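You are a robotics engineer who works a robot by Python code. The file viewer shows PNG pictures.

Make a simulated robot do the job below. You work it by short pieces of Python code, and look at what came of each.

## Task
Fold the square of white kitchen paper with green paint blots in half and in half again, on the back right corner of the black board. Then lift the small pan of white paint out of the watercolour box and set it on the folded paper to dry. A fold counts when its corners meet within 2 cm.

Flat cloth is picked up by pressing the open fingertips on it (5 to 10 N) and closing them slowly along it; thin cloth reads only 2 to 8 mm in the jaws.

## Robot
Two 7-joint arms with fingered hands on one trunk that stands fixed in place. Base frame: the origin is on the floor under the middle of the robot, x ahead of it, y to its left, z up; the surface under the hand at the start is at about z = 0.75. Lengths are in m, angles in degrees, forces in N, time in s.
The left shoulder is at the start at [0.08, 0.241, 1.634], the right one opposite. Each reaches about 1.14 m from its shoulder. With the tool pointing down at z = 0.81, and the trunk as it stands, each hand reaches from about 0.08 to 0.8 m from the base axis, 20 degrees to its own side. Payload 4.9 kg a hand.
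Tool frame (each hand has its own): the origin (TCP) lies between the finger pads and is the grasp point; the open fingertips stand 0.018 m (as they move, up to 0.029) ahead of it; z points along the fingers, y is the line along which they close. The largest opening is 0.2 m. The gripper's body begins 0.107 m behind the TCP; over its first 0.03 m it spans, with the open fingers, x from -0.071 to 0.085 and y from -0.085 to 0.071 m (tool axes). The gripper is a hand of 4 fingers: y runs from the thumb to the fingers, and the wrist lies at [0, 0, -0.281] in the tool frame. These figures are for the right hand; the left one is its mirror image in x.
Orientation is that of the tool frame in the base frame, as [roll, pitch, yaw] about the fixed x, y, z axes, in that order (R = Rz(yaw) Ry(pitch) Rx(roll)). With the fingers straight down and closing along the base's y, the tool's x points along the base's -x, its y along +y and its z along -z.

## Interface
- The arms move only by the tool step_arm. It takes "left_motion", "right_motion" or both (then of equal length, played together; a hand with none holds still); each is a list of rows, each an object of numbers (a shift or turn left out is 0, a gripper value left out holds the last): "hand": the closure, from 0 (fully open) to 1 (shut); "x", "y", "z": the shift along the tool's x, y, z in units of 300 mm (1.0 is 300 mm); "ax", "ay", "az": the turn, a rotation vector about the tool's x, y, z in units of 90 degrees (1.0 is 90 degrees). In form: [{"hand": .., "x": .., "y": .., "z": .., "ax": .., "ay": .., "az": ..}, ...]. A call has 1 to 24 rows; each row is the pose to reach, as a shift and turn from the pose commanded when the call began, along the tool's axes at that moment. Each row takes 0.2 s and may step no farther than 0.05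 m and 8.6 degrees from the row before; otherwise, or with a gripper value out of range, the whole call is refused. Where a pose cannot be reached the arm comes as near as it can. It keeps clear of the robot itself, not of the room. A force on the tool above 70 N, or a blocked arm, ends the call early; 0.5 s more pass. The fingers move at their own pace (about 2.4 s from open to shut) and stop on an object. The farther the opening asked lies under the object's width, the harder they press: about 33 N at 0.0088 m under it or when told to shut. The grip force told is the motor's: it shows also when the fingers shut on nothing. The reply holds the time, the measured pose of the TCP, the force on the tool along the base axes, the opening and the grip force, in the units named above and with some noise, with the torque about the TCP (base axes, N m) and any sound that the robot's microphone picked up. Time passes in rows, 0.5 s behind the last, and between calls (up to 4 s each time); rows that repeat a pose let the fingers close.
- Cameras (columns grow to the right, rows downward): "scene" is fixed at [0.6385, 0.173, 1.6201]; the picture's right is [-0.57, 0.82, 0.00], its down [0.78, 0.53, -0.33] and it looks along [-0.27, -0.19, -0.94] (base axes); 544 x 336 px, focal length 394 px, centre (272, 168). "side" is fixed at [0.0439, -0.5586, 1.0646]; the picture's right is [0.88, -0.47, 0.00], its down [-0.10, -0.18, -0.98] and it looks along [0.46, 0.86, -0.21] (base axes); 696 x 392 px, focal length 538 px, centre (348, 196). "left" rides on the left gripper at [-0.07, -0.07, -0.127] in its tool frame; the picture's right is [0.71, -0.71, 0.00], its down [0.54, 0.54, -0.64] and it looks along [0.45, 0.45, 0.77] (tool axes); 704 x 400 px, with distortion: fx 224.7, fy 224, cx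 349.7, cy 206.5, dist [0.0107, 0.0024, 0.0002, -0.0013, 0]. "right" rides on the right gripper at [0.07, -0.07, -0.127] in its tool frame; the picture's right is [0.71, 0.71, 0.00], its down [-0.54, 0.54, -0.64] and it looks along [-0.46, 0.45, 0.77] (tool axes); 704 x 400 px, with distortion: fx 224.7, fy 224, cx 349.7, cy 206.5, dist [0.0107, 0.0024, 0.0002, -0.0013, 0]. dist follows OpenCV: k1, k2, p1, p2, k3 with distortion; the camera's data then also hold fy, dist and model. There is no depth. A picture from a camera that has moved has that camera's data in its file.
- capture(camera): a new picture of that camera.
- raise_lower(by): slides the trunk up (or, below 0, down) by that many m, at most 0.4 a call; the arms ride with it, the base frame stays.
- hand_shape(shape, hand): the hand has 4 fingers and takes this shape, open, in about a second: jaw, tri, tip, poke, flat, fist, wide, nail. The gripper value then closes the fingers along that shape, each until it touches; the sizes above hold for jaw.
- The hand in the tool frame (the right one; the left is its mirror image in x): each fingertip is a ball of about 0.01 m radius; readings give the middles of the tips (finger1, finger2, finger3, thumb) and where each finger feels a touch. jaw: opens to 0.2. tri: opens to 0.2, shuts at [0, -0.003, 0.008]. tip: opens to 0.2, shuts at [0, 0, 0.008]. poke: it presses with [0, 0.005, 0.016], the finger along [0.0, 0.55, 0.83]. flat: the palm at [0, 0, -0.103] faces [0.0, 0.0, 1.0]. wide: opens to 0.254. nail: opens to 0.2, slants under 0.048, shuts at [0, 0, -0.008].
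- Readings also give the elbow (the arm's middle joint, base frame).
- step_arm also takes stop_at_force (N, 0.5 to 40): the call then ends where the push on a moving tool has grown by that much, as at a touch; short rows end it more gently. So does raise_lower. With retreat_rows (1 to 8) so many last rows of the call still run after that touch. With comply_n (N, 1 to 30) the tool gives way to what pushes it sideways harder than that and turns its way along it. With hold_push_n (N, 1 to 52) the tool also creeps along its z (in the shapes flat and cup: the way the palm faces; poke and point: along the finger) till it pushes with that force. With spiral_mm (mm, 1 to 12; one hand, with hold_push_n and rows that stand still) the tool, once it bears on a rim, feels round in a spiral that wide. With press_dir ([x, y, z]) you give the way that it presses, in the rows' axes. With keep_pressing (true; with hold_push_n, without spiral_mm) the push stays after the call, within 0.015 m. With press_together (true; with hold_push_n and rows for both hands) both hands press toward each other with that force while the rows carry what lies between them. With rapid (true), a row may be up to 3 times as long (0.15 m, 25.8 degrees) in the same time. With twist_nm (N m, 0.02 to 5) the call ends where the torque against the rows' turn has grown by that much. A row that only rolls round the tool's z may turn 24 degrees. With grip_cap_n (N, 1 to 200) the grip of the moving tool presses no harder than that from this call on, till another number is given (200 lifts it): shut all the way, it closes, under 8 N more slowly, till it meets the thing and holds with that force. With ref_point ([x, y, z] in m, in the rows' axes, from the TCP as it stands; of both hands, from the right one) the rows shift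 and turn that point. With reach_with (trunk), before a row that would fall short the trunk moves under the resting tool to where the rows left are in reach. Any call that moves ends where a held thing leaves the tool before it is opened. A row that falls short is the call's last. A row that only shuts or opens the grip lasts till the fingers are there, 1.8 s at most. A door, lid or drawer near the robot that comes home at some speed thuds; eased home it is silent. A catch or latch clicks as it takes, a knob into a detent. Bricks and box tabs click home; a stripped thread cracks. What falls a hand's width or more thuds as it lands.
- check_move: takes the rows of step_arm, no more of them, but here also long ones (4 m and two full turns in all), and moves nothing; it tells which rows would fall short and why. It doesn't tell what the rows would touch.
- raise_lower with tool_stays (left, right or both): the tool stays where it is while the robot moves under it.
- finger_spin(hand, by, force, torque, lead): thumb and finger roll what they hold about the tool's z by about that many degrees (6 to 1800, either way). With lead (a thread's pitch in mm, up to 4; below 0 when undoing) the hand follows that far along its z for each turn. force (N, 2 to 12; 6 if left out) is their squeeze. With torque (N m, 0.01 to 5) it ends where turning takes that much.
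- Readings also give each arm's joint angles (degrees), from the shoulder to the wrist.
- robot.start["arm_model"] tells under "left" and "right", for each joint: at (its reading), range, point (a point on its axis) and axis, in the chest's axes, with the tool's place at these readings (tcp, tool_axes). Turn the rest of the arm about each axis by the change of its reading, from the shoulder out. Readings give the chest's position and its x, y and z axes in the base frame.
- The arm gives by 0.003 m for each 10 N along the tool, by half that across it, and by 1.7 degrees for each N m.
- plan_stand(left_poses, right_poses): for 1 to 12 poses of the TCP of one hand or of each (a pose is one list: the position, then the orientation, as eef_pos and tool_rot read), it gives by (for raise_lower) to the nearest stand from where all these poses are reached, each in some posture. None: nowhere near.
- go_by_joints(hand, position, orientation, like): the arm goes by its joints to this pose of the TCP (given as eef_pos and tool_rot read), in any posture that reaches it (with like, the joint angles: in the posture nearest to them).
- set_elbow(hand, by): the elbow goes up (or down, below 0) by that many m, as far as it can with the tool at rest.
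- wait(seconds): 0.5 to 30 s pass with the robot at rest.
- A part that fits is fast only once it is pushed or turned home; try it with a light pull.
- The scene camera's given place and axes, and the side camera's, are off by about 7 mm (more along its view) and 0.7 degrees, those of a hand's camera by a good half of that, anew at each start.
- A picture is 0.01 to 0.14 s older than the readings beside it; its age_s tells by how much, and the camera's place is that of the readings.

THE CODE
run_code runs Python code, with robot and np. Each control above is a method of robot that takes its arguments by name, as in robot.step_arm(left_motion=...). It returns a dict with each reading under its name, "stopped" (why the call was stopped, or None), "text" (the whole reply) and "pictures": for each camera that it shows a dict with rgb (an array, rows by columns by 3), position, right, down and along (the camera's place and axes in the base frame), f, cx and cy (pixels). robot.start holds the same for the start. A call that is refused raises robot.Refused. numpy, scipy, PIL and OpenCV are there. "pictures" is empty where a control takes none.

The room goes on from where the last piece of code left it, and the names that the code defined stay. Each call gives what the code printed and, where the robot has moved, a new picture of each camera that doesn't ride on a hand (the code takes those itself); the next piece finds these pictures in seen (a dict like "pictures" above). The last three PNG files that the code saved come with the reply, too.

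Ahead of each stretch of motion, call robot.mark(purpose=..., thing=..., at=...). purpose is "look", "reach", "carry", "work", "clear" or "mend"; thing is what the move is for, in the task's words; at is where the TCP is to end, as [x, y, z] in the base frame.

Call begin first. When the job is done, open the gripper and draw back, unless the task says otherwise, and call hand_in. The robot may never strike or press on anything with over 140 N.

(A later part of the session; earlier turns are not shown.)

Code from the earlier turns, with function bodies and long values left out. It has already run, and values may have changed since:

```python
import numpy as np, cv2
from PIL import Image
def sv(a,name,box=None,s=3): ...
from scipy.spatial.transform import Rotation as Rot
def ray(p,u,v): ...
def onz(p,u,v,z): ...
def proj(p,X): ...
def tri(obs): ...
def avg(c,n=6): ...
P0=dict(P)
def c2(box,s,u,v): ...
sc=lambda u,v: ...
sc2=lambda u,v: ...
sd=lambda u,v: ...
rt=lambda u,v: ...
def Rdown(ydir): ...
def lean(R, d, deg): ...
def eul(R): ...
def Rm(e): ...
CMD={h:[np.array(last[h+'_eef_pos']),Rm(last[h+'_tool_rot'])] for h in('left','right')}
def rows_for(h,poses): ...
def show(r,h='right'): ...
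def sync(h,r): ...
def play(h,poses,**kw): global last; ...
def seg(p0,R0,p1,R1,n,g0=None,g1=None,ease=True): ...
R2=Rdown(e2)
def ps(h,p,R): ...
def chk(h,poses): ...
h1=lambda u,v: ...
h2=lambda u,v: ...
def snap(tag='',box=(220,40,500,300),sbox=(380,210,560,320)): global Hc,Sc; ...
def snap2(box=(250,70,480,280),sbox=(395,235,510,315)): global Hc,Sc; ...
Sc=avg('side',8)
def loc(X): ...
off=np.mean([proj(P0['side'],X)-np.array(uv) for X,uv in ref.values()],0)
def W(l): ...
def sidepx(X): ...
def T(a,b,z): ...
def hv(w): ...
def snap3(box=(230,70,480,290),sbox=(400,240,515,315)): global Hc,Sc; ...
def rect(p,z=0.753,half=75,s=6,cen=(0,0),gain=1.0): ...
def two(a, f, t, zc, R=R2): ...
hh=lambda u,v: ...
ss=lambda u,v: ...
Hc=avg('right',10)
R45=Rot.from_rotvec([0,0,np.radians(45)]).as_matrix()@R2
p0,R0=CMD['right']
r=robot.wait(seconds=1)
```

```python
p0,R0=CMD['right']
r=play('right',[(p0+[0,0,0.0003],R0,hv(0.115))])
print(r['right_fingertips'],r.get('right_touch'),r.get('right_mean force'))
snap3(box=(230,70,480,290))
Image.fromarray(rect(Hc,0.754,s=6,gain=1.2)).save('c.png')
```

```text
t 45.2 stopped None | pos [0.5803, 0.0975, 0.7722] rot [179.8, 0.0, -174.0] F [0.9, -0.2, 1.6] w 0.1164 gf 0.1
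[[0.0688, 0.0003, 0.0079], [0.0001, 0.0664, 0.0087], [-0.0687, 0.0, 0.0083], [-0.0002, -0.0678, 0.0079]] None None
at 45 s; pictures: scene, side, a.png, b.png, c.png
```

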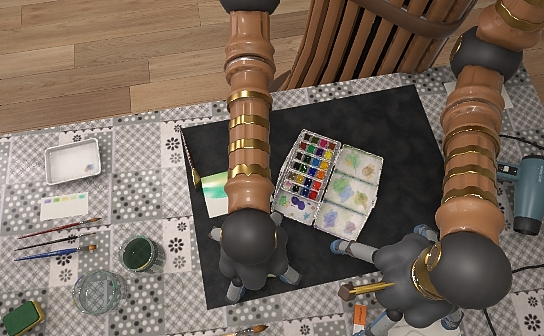

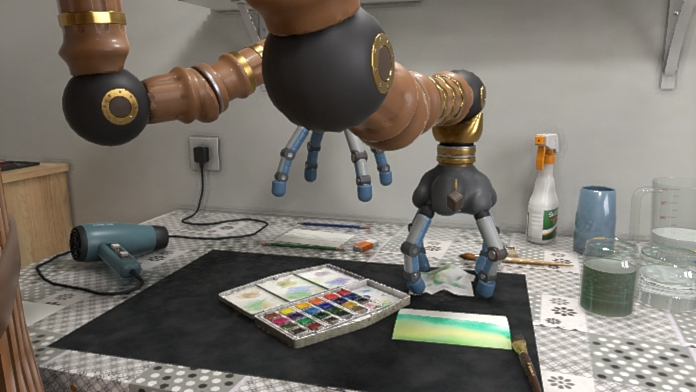

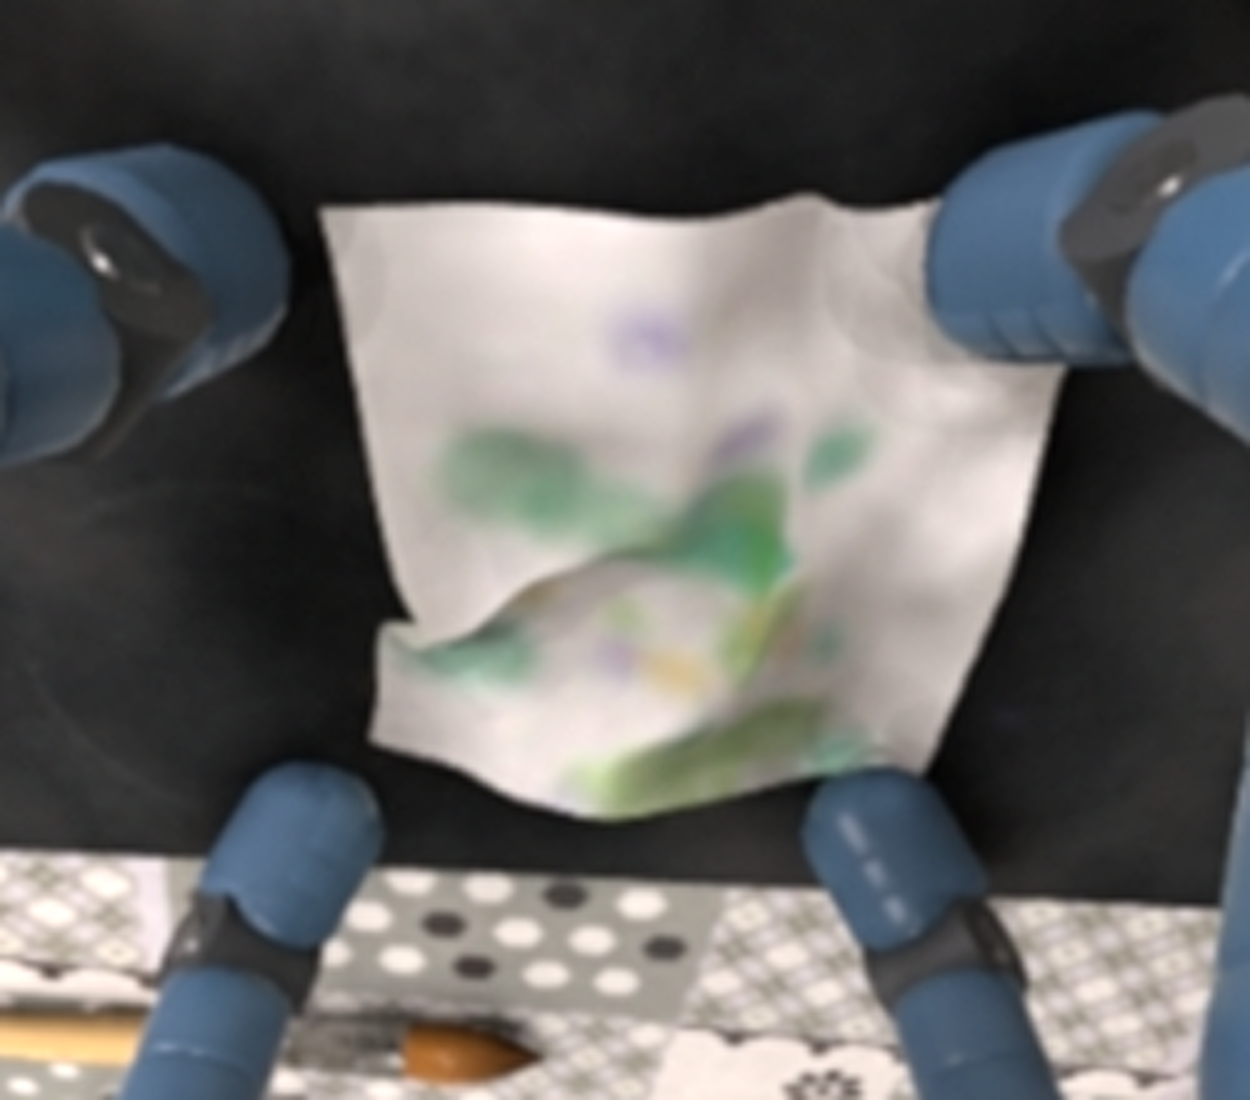

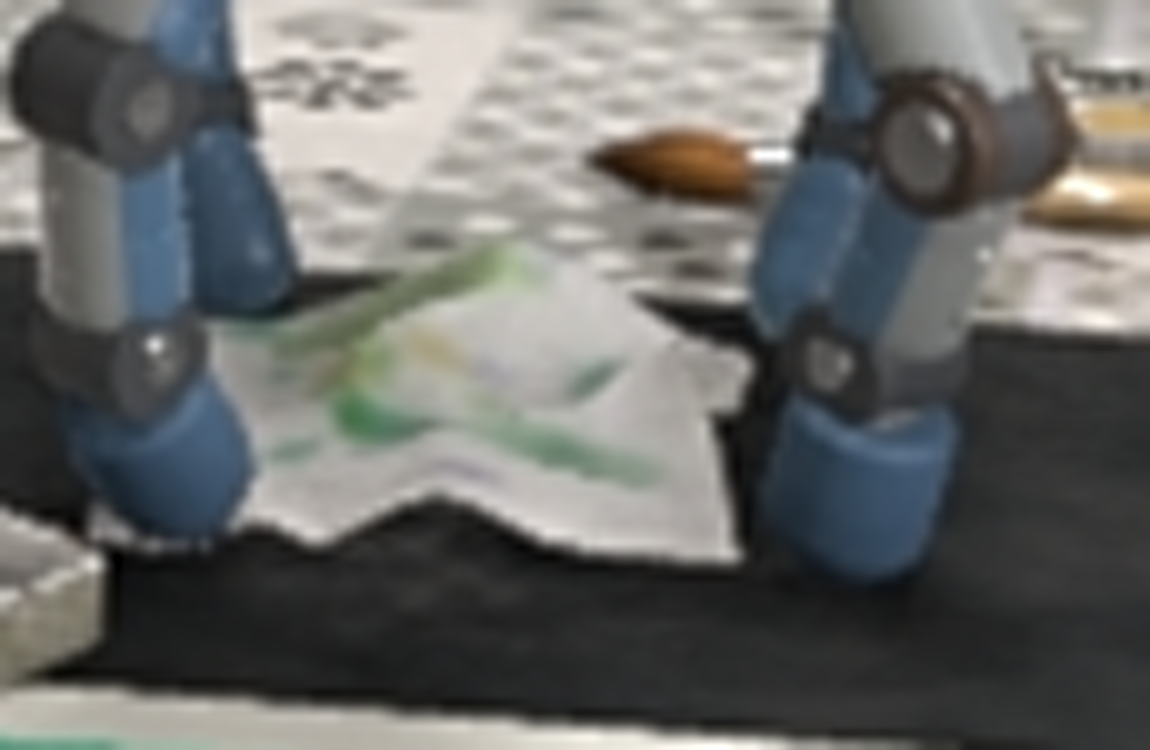

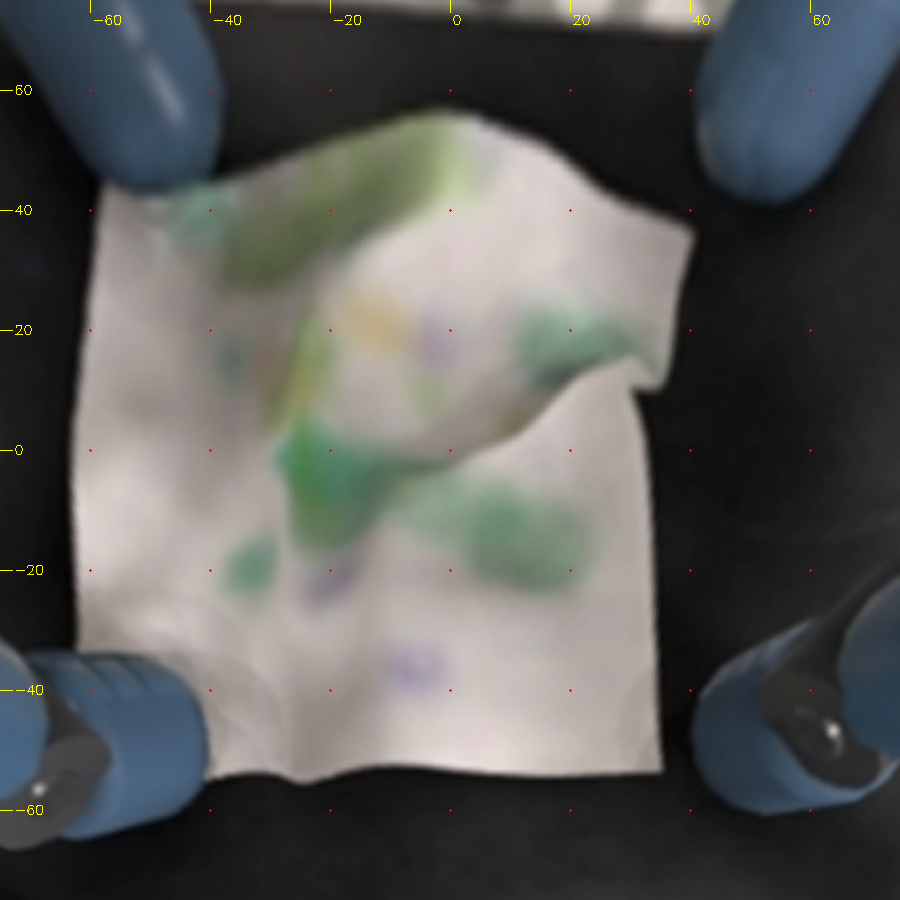

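```python
p0,R0=CMD['right']
g0=hv(0.115);g1=hv(0.062)
path=seg(p0,R0,T(-1,1,0.80),R45,2,ease=False)+seg(T(-1,1,0.80),R45,T(-7,-7,0.80),R45,4,g0,g1,ease=False)+[(T(-7,-7,0.797),R45,None)]+seg(T(-7,-7,0.797),R45,T(-7,-7,0.7695),R45,4)+[(T(-7,-7,0.7695),R45,None)]*2
r=play('right',path)
print(r['right_fingertips'],r.get('right_touch'),r.get('right_mean force'))
snap3(box=(230,70,480,290))
Image.fromarray(rect(Hc,0.754,s=6,gain=1.2)).save('c.png')
```

```text
t 48.2 stopped None | pos [0.5687, 0.0954, 0.7713] rot [179.8, 0.1, -174.0] F [-1.7, -0.5, 7.9] w 0.0627 gf 0.1
[[0.0392, 0.0002, 0.0078], [0.0002, 0.0405, 0.008], [-0.0393, -0.0006, 0.0082], [0.0, -0.0412, 0.0074]] None [-0.47, -0.81, 6.34]
at 48 s; pictures: scene, side, a.png, b.png, c.png
```

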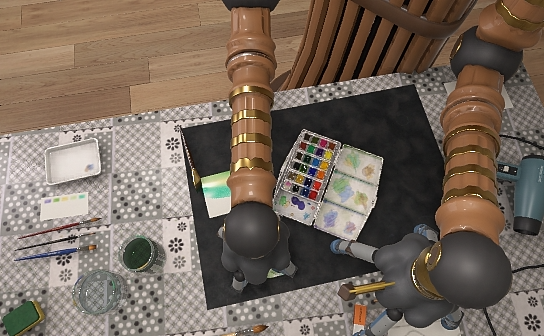

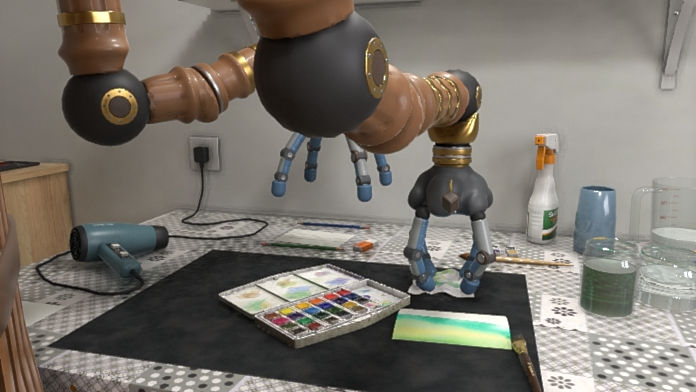

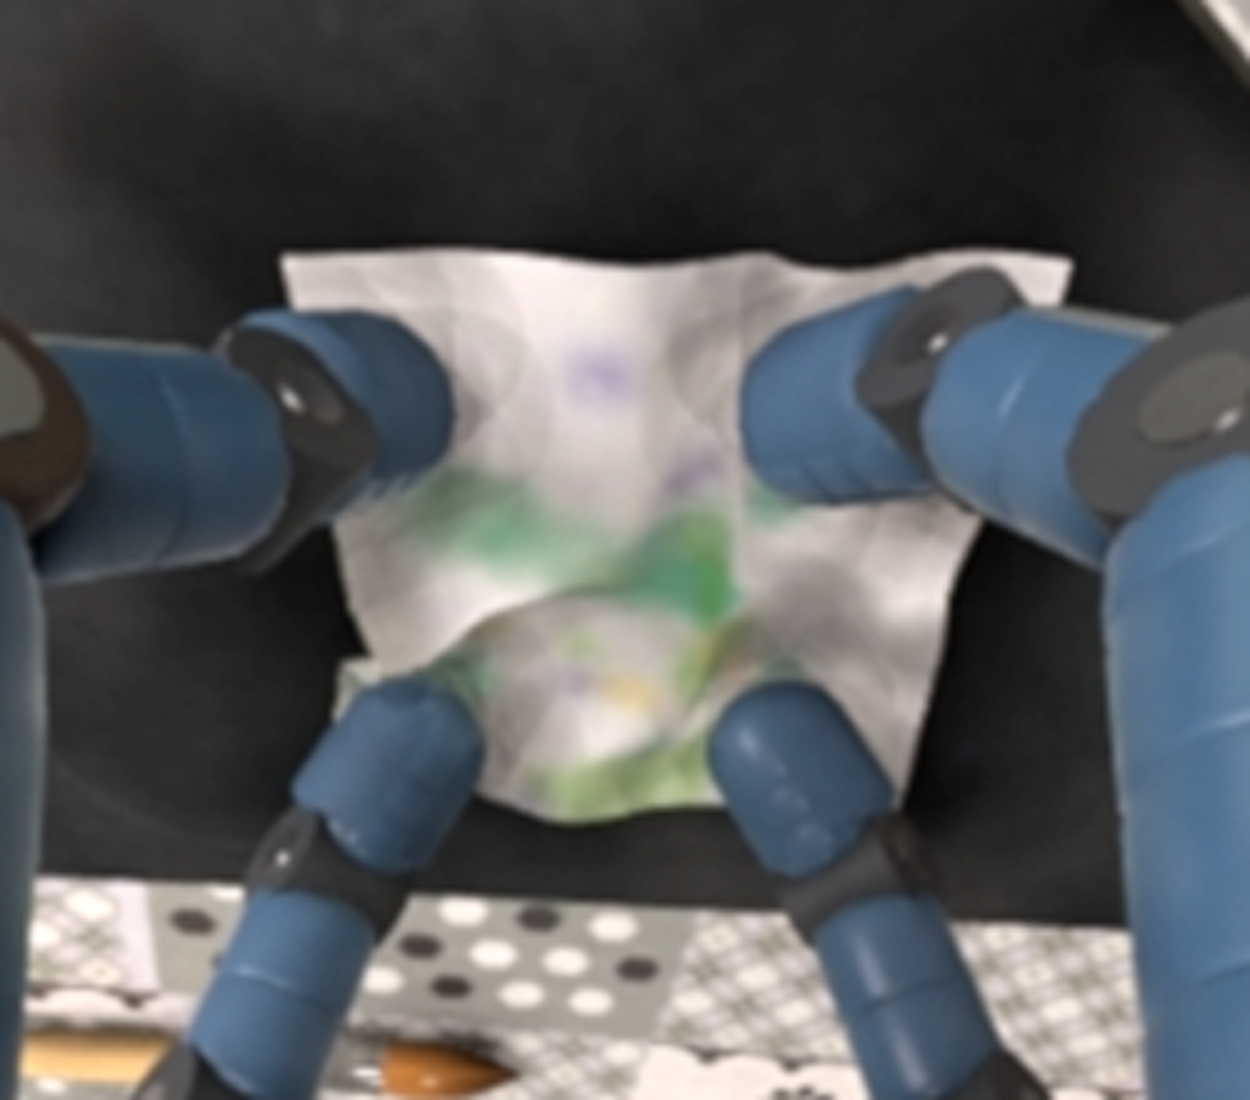

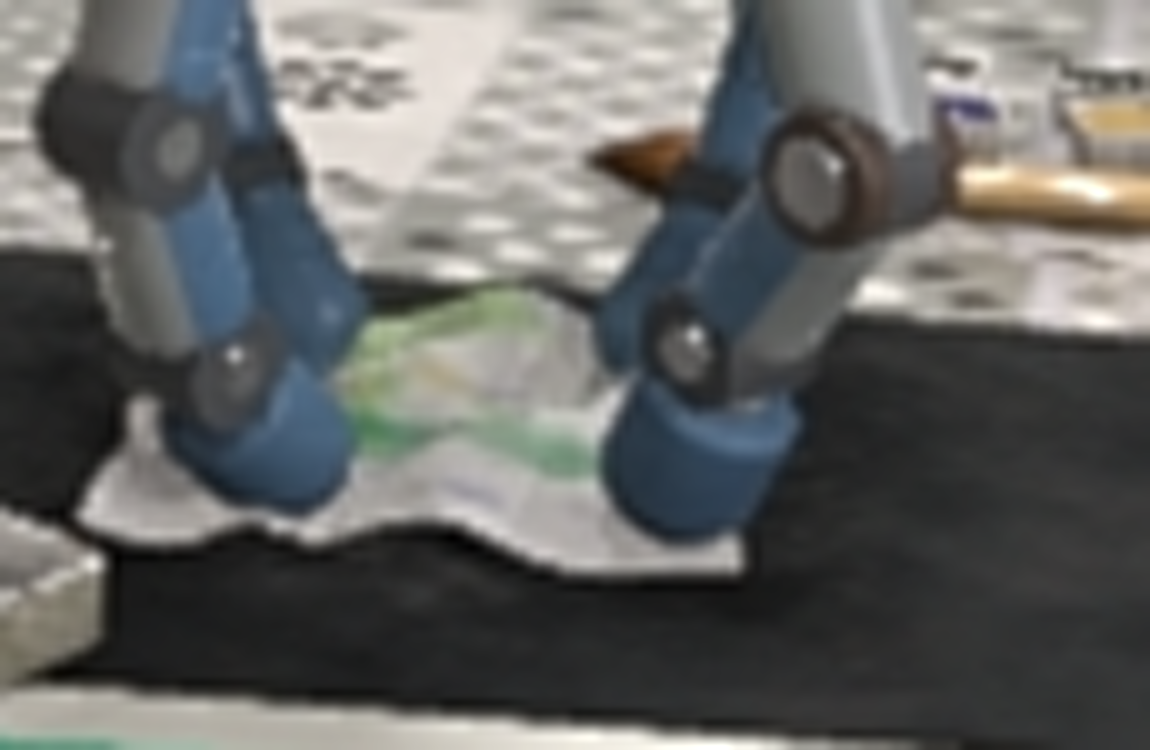

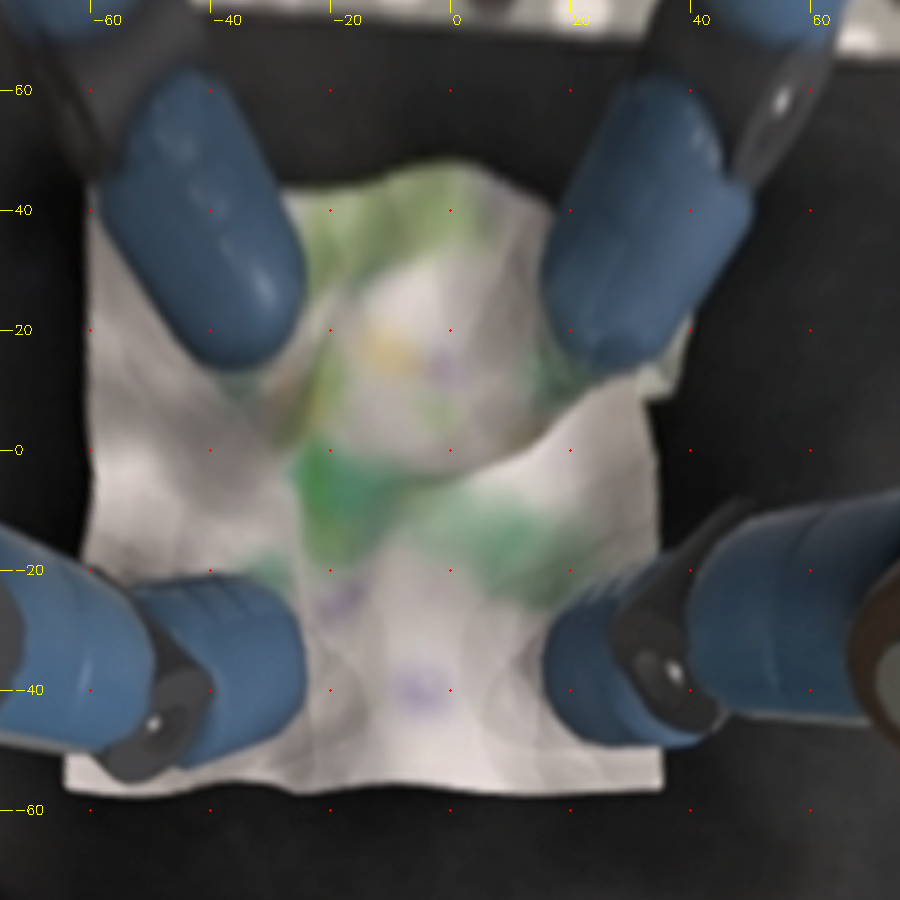

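```python
p0,R0=CMD['right']
r=play('right',[(p0,R0,hv(0.090))])
print(r['right_fingertips'],r.get('right_touch'),r.get('right_mean force'))
snap3(box=(230,70,480,290))
Image.fromarray(rect(Hc,0.754,s=6,gain=1.2)).save('c.png')
```

```text
t 49.5 stopped None | pos [0.5688, 0.0957, 0.7715] rot [179.8, 0.1, -174.0] F [0.2, 0.1, 0.4] w 0.0908 gf 0.1
[[0.055, 0.0001, 0.0078], [0.0004, 0.0537, 0.0081], [-0.054, 0.0002, 0.0079], [-0.0004, -0.0554, 0.0078]] None [0.15, 0.02, 0.49]
at 50 s; pictures: scene, side, a.png, b.png, c.png
```

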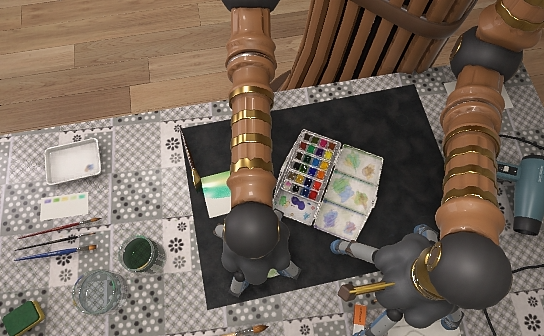

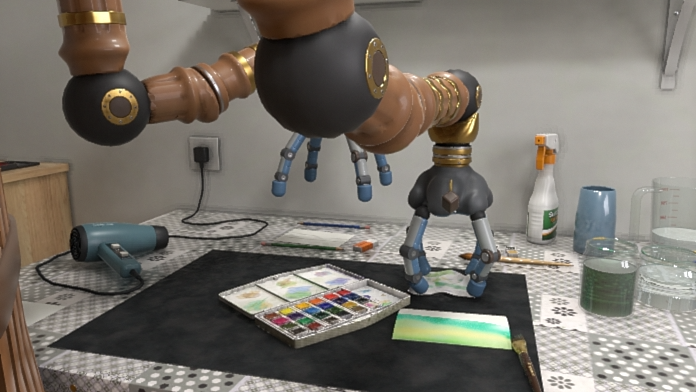

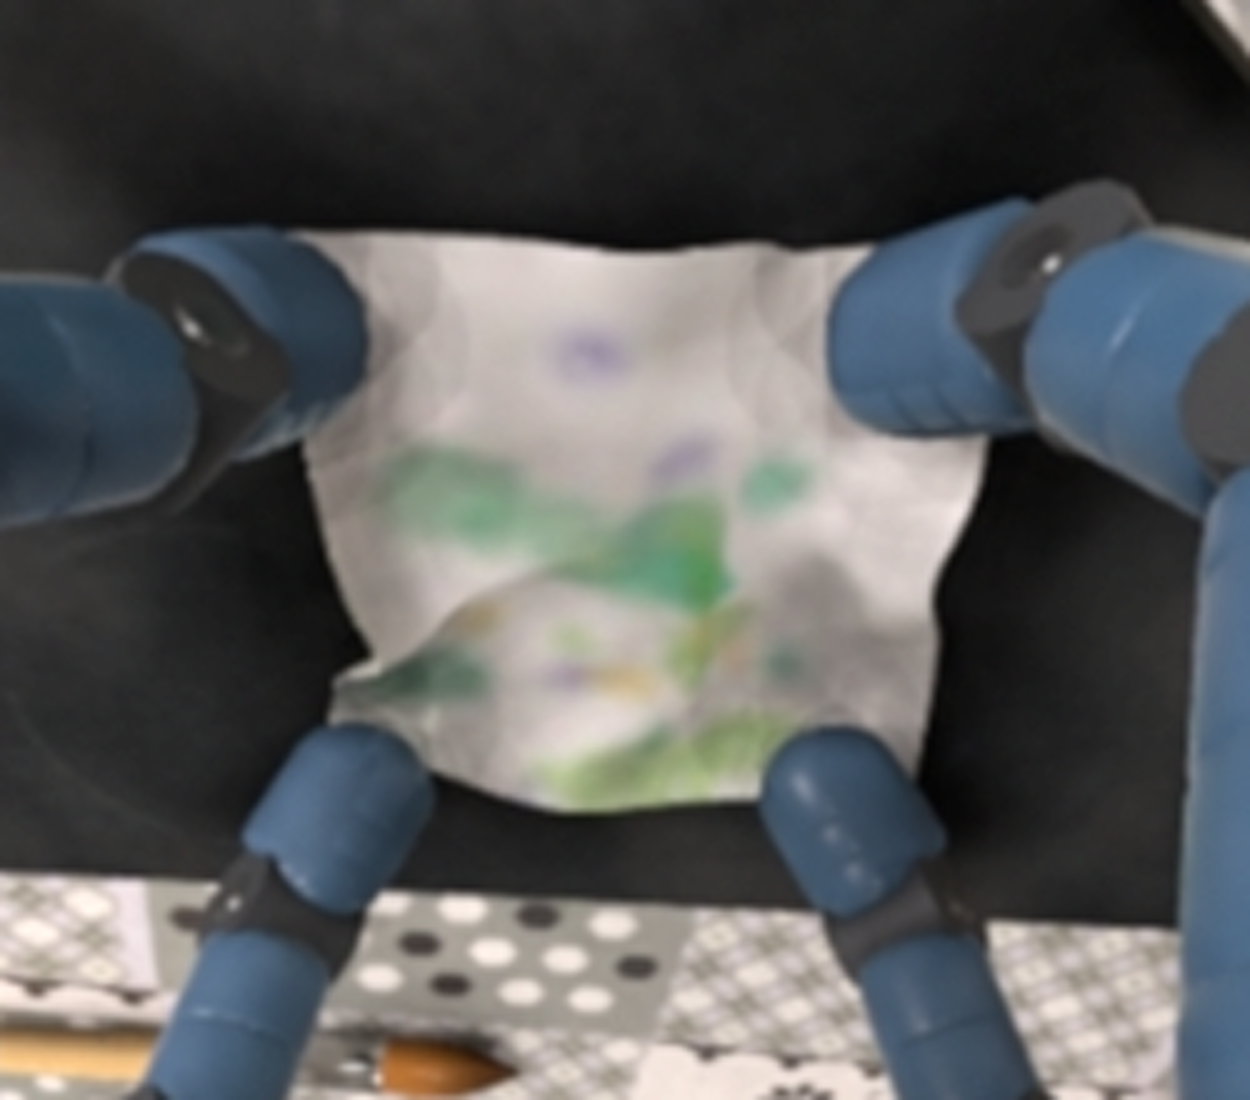

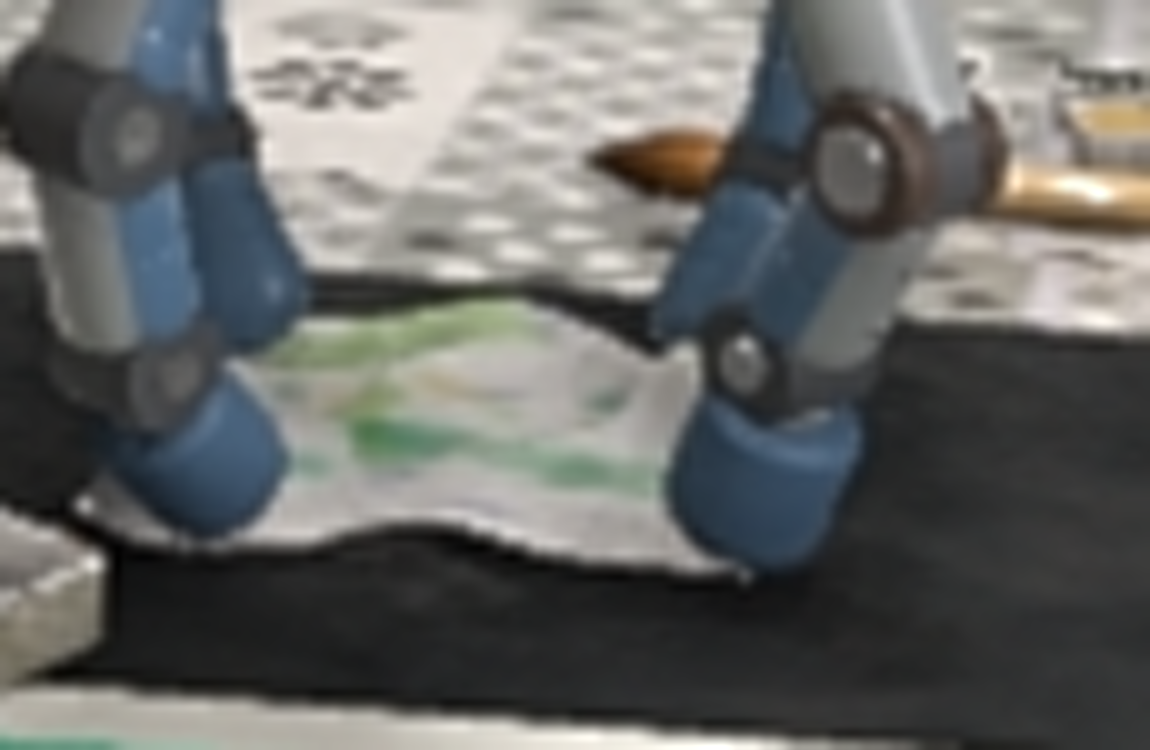

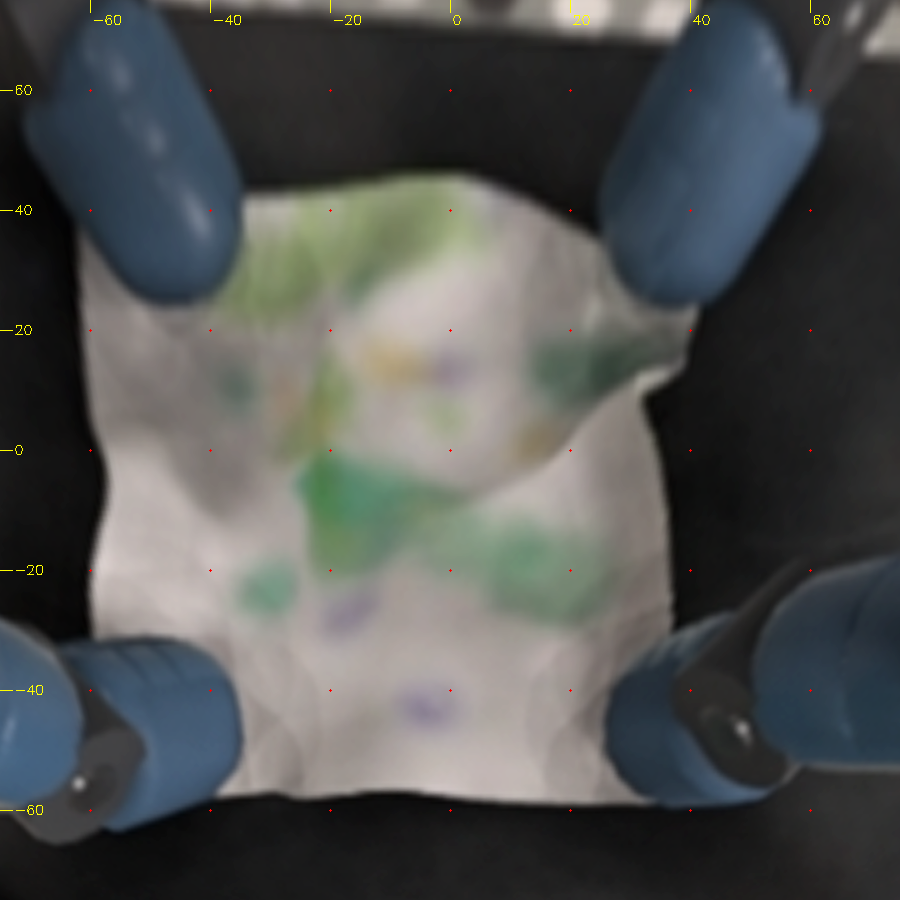

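```python
p0,R0=CMD['right']
r=play('right',[(p0,R0,None)]*4+[(p0,R0,hv(0.110))],hold_push_n=7)
print(r['right_fingertips'],r.get('right_touch'),r.get('right_mean force'))
snap3(box=(230,70,480,290))
Image.fromarray(rect(Hc,0.754,s=6,gain=1.2)).save('c.png')
```

```text
t 51.4 stopped None | pos [0.5712, 0.0952, 0.7713] rot [179.7, 0.0, -174.0] F [2.7, 0.5, 7.2] w 0.1139 gf 0.1
[[0.0687, -0.0001, 0.0078], [0.0, 0.0656, 0.0089], [-0.07, -0.0004, 0.0095], [0.0006, -0.0654, 0.0075]] [None, None, [-0.0718, -0.0025, 0.0202], None] [0.72, -0.15, 6.46]
at 51 s; pictures: scene, side, a.png, b.png, c.png
```

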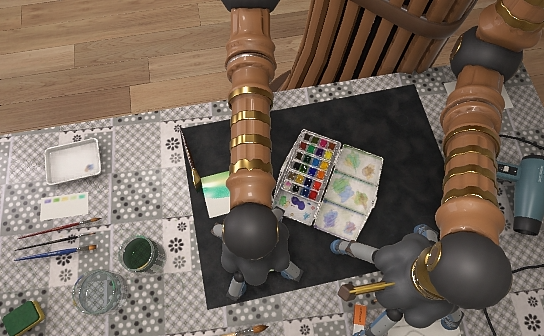

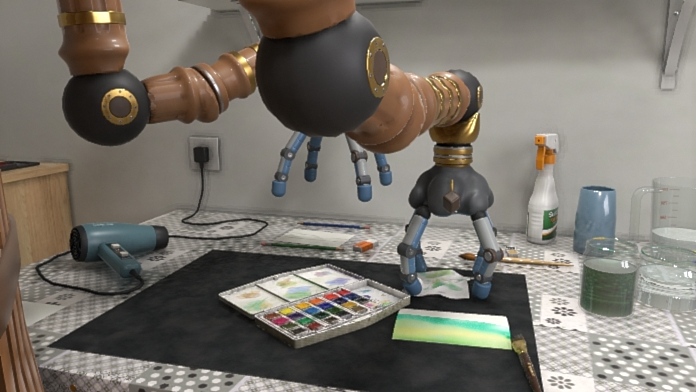

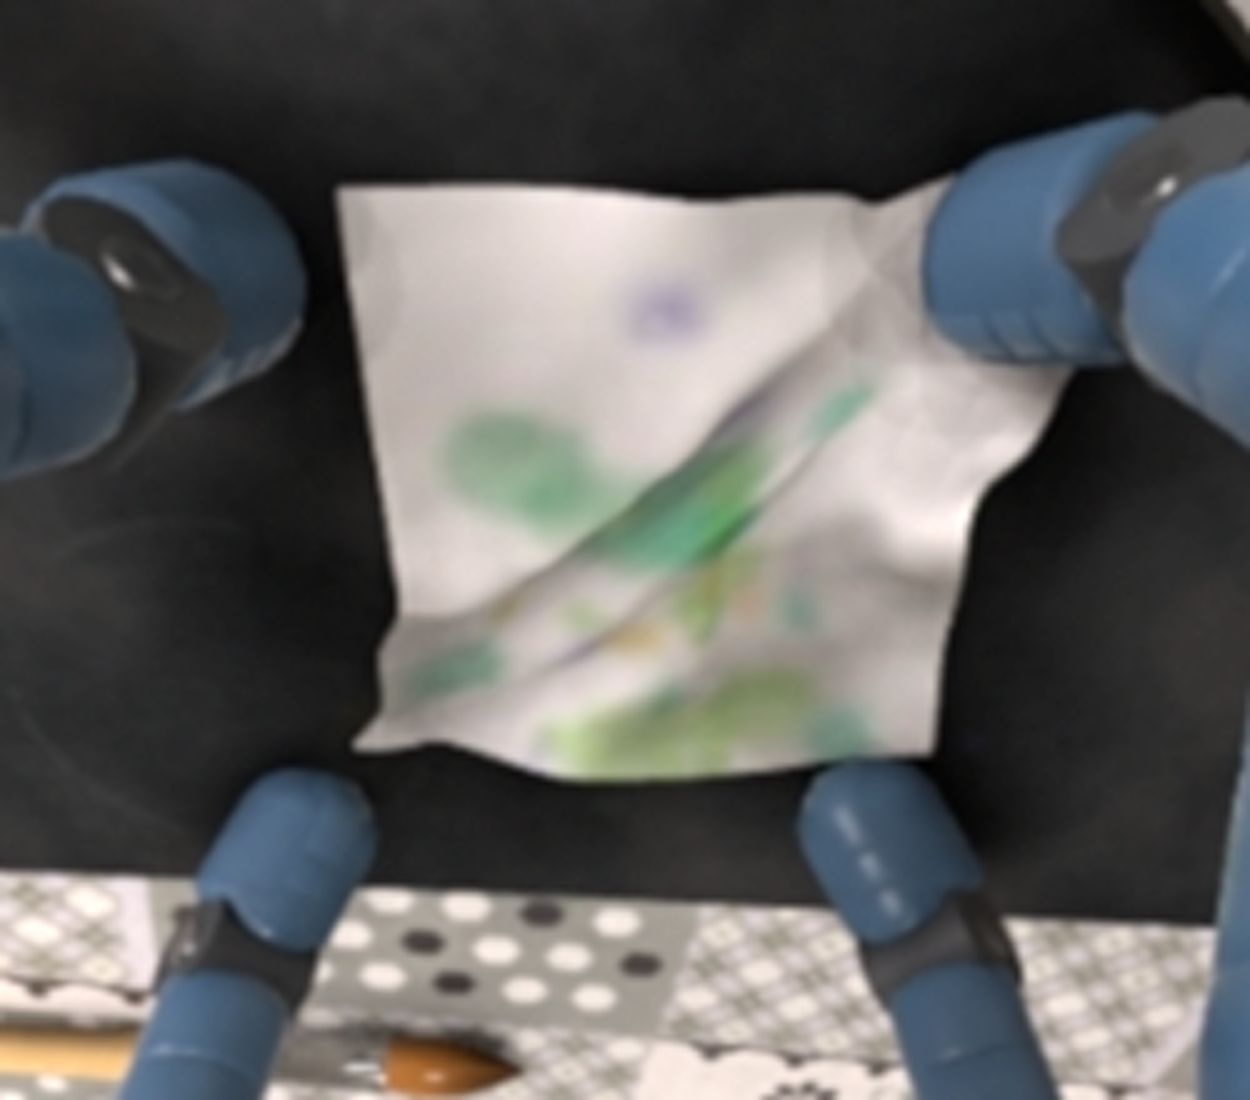

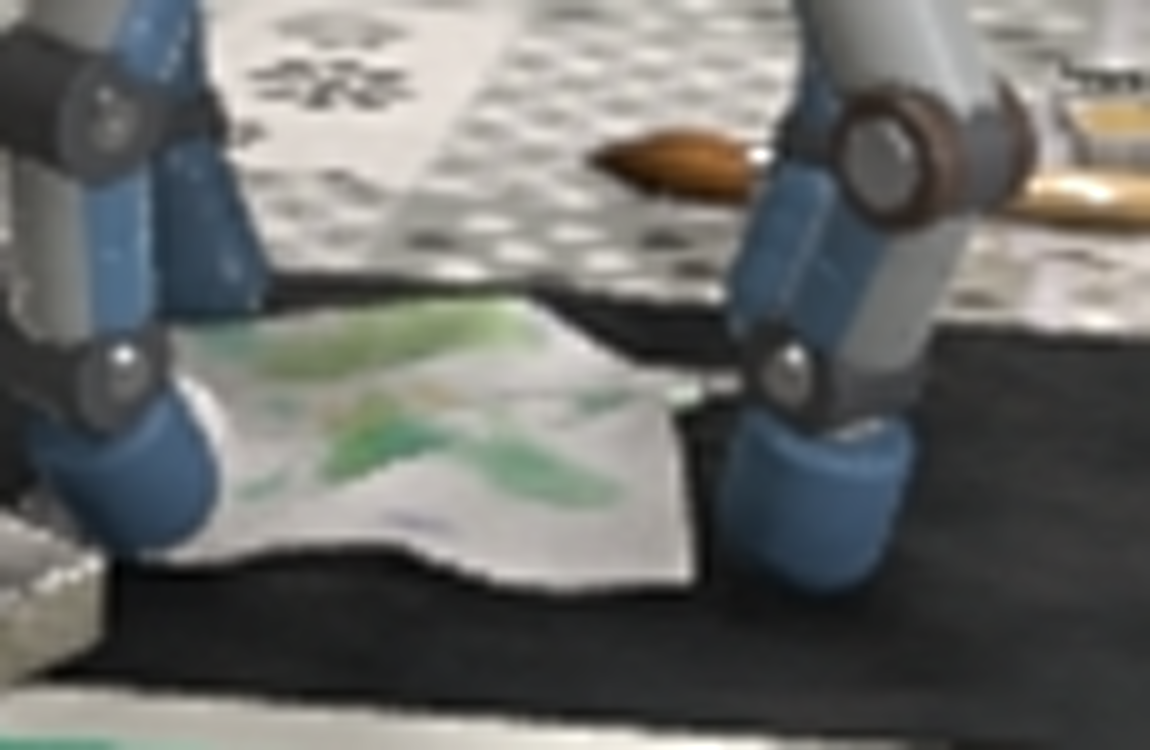

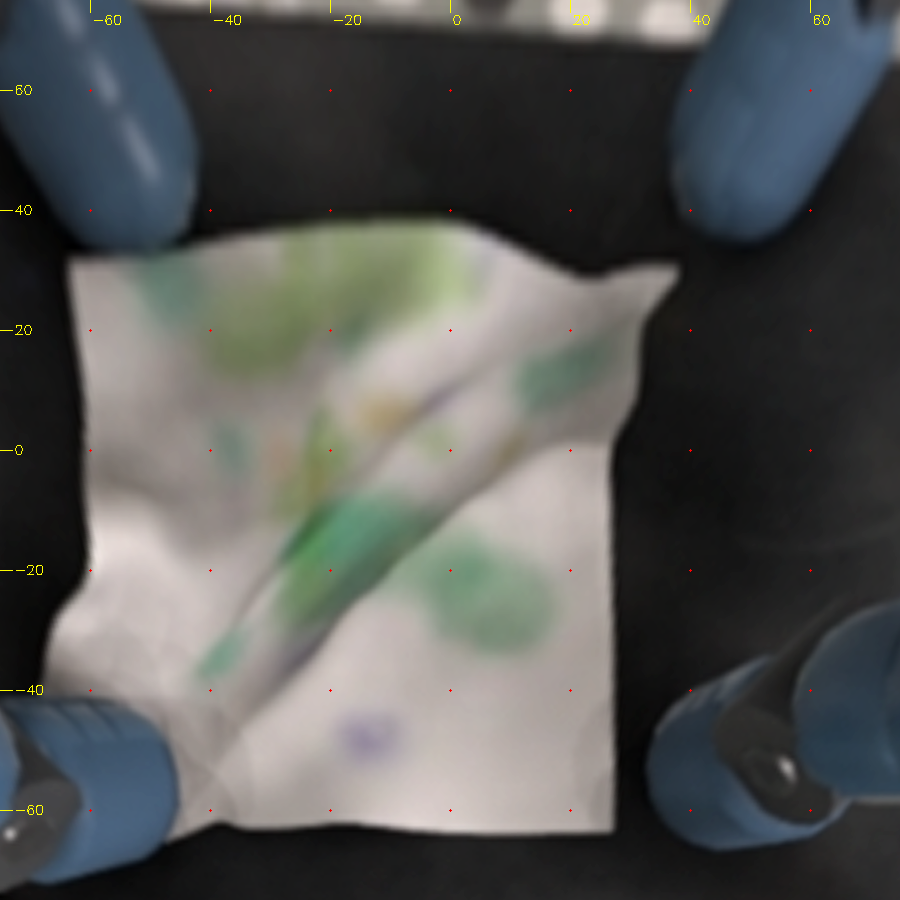

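```python
p0,R0=CMD['right']
r=play('right',seg(p0,R0,T(-15,-10,0.83),R45,4))
snap3(box=(230,30,480,250))
Image.fromarray(rect(Hc,0.754,s=6,gain=1.1,cen=(-15,-10))).save('c.png')
def shift(a,b,box):
    A=cv2.cvtColor(a['rgb'],cv2.COLOR_RGB2GRAY)[box[1]:box[3],box[0]:box[2]].astype(np.float32);B=cv2.cvtColor(b['rgb'],cv2.COLOR_RGB2GRAY)[box[1]:box[3],box[0]:box[2]].astype(np.float32)
    w=np.eye(2,3,dtype=np.float32);cc,w=cv2.findTransformECC(A,B,w,cv2.MOTION_EUCLIDEAN);return cc,w
print(shift(P0['side'],Sc,(215,262,385,352)))
Tc=avg('scene',3);print(shift(P0['scene'],Tc,(295,125,385,200)))
```

```text
t 52.7 stopped None | pos [0.5598, 0.0978, 0.8264] rot [-180.0, 0.0, -174.7] F [-0.3, -0.7, 0.5] w 0.1103 gf 0.1
(0.9939424795422821, array([[ 1.    , -0.0003, -0.0256],
       [ 0.0003,  1.    , -0.0544]], dtype=float32))
(0.9959874338645812, array([[ 1.    , -0.0012,  0.0915],
       [ 0.0012,  1.    ,  0.0061]], dtype=float32))
at 53 s; pictures: scene, side, a.png, b.png, c.png
```

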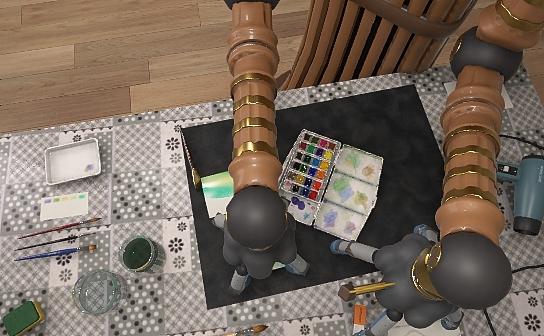

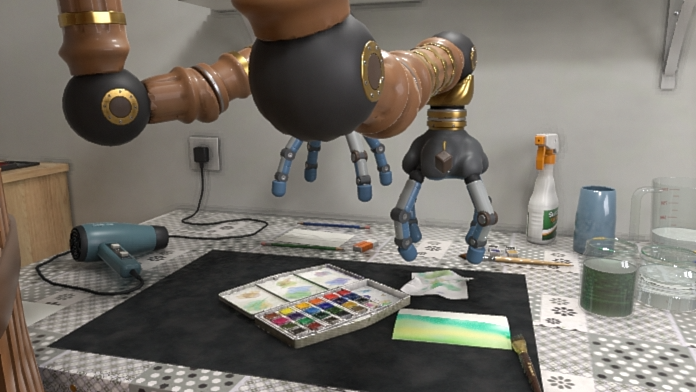

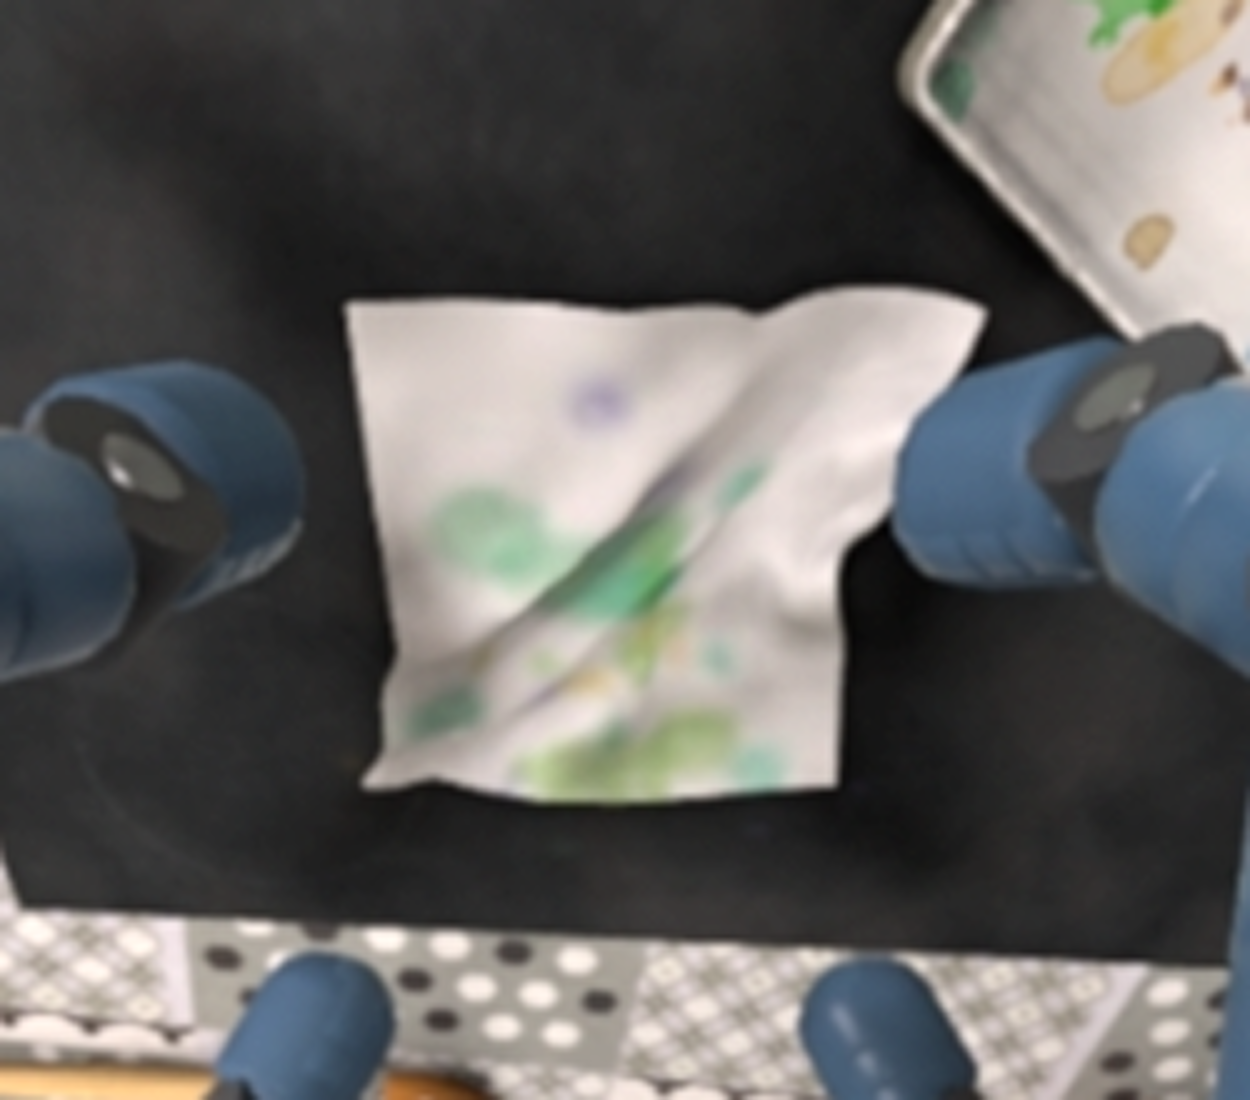

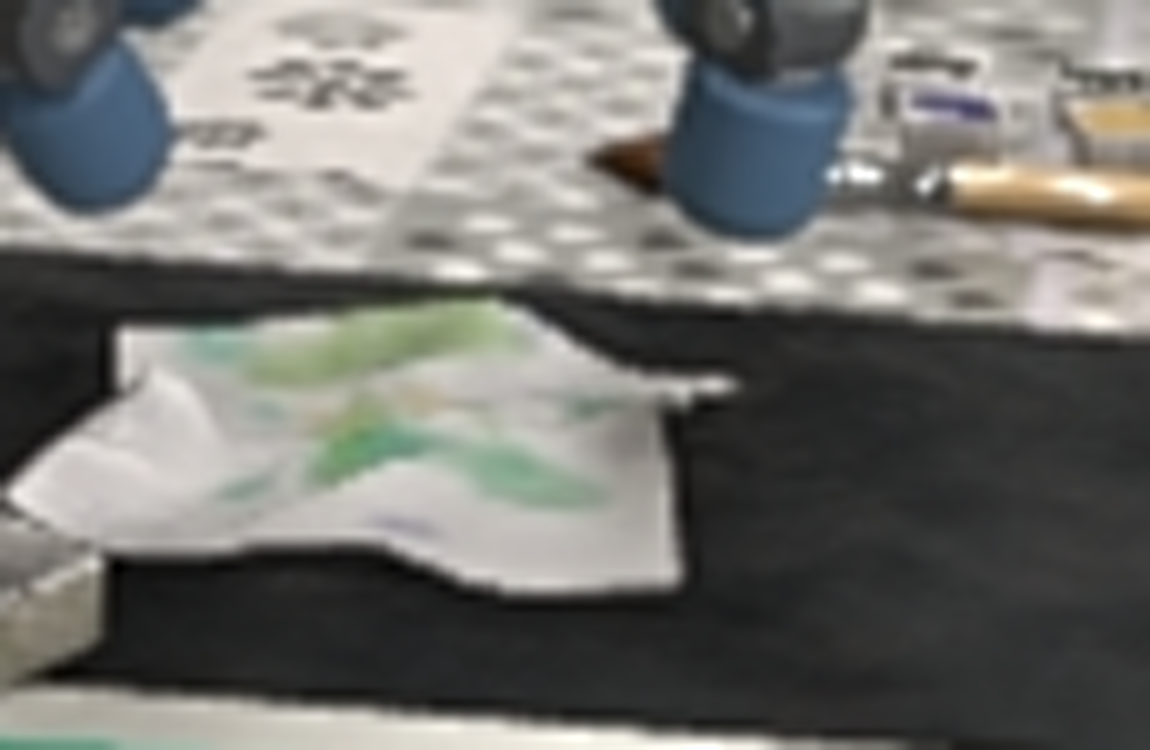

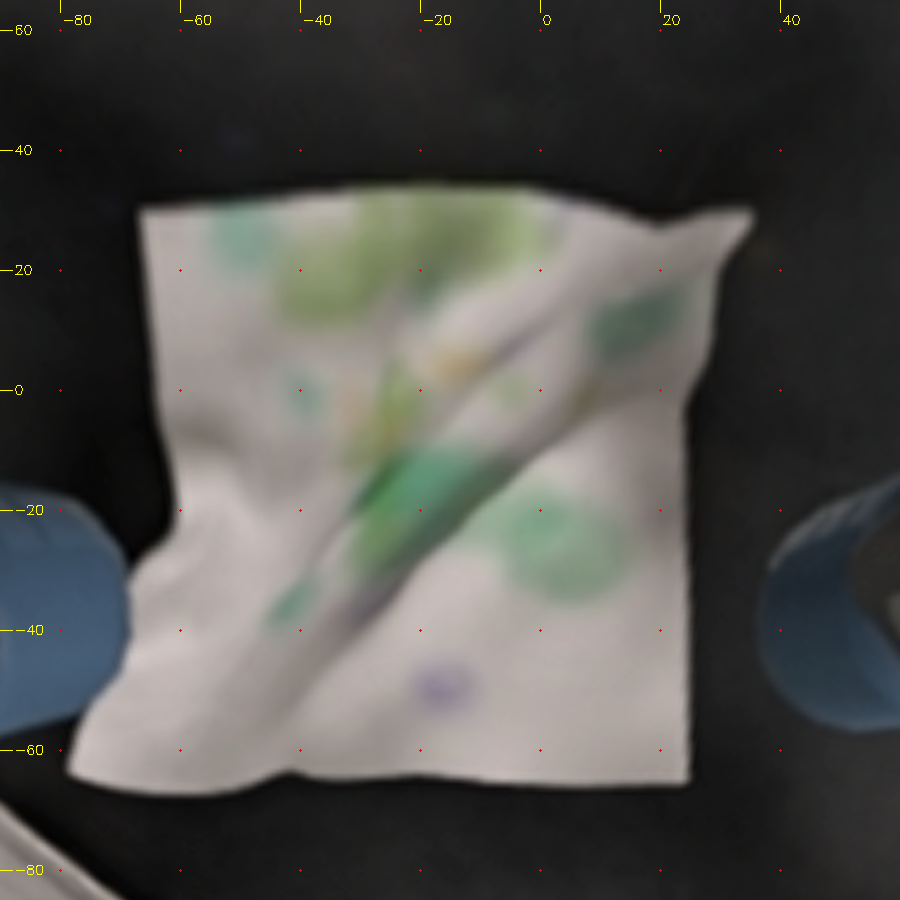

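```python
hh=lambda u,v:(Hc,*c2((230,30),5,u,v)); ss=lambda u,v:(Sc,*(np.array(c2((400,240),10,u,v))+off))
def epi(ptsd,sbox=(395,255,490,310),s=13,name='a.png',zs=range(0,40,5)):
    img=cv2.resize(Sc['rgb'][sbox[1]:sbox[3],sbox[0]:sbox[2]],None,fx=s,fy=s,interpolation=cv2.INTER_CUBIC).copy()
    for k,(u,v) in ptsd.items():
        pl=[]
        for z in zs:
            X=onz(*hh(u,v),0.752+z/1000);q=((sidepx(X)-sbox[:2])*s).astype(int);pl.append(q)
            cv2.circle(img,tuple(map(int,q)),4 if z%10==0 else 2,(255,0,0),-1)
        cv2.polylines(img,[np.array(pl,np.int32)],False,(255,0,0),1);cv2.putText(img,k,tuple(map(int,pl[-1])),0,0.7,(255,255,0),2)
        print(k,[loc(onz(*hh(u,v),0.752+z/1000)).round() for z in (0,10,20,30)])
    Image.fromarray(img).save(name)
Sc=avg('side',8)
epi({'A':(346,302),'B':(987,313),'C':(837,787),'D':(362,785),'b1':(890,515),'b2':(843,550),'b3':(846,640),'ab':(760,315),'ab2':(620,312),'ad':(396,650),'cd':(570,803)})
```

```text
A [array([ 25., -65.,   0.]), array([ 23., -68.,  10.]), array([ 21., -70.,  20.]), array([ 19., -72.,  30.])]
B [array([-79., -63.,   0.]), array([-76., -65.,  10.]), array([-73., -68.,  20.]), array([-70., -70.,  30.])]
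C [array([-67.,  31.,   0.]), array([-65.,  24.,  10.]), array([-62.,  17.,  20.]), array([-60.,  10.,  30.])]
D [array([36., 30.,  0.]), array([33., 23., 10.]), array([31., 16., 20.]), array([28.,  9., 30.])]
b1 [array([-69., -29.,   0.]), array([-66., -33.,  10.]), array([-64., -37.,  20.]), array([-61., -41.,  30.])]
b2 [array([-61., -23.,   0.]), array([-59., -27.,  10.]), array([-57., -31.,  20.]), array([-55., -36.,  30.])]
b3 [array([-64.,  -4.,   0.]), array([-62.,  -9.,  10.]), array([-60., -15.,  20.]), array([-57., -20.,  30.])]
ab [array([-42., -63.,   0.]), array([-41., -65.,  10.]), array([-40., -68.,  20.]), array([-38., -70.,  30.])]
ab2 [array([-19., -64.,   0.]), array([-19., -66.,  10.]), array([-19., -68.,  20.]), array([-19., -71.,  30.])]
ad [array([25., -2.,  0.]), array([23., -8., 10.]), array([ 21., -13.,  20.]), array([ 19., -19.,  30.])]
cd [array([-9., 35.,  0.]), array([-9., 28., 10.]), array([-10.,  21.,  20.]), array([-10.,  14.,  30.])]
at 53 s; pictures: a.png
```

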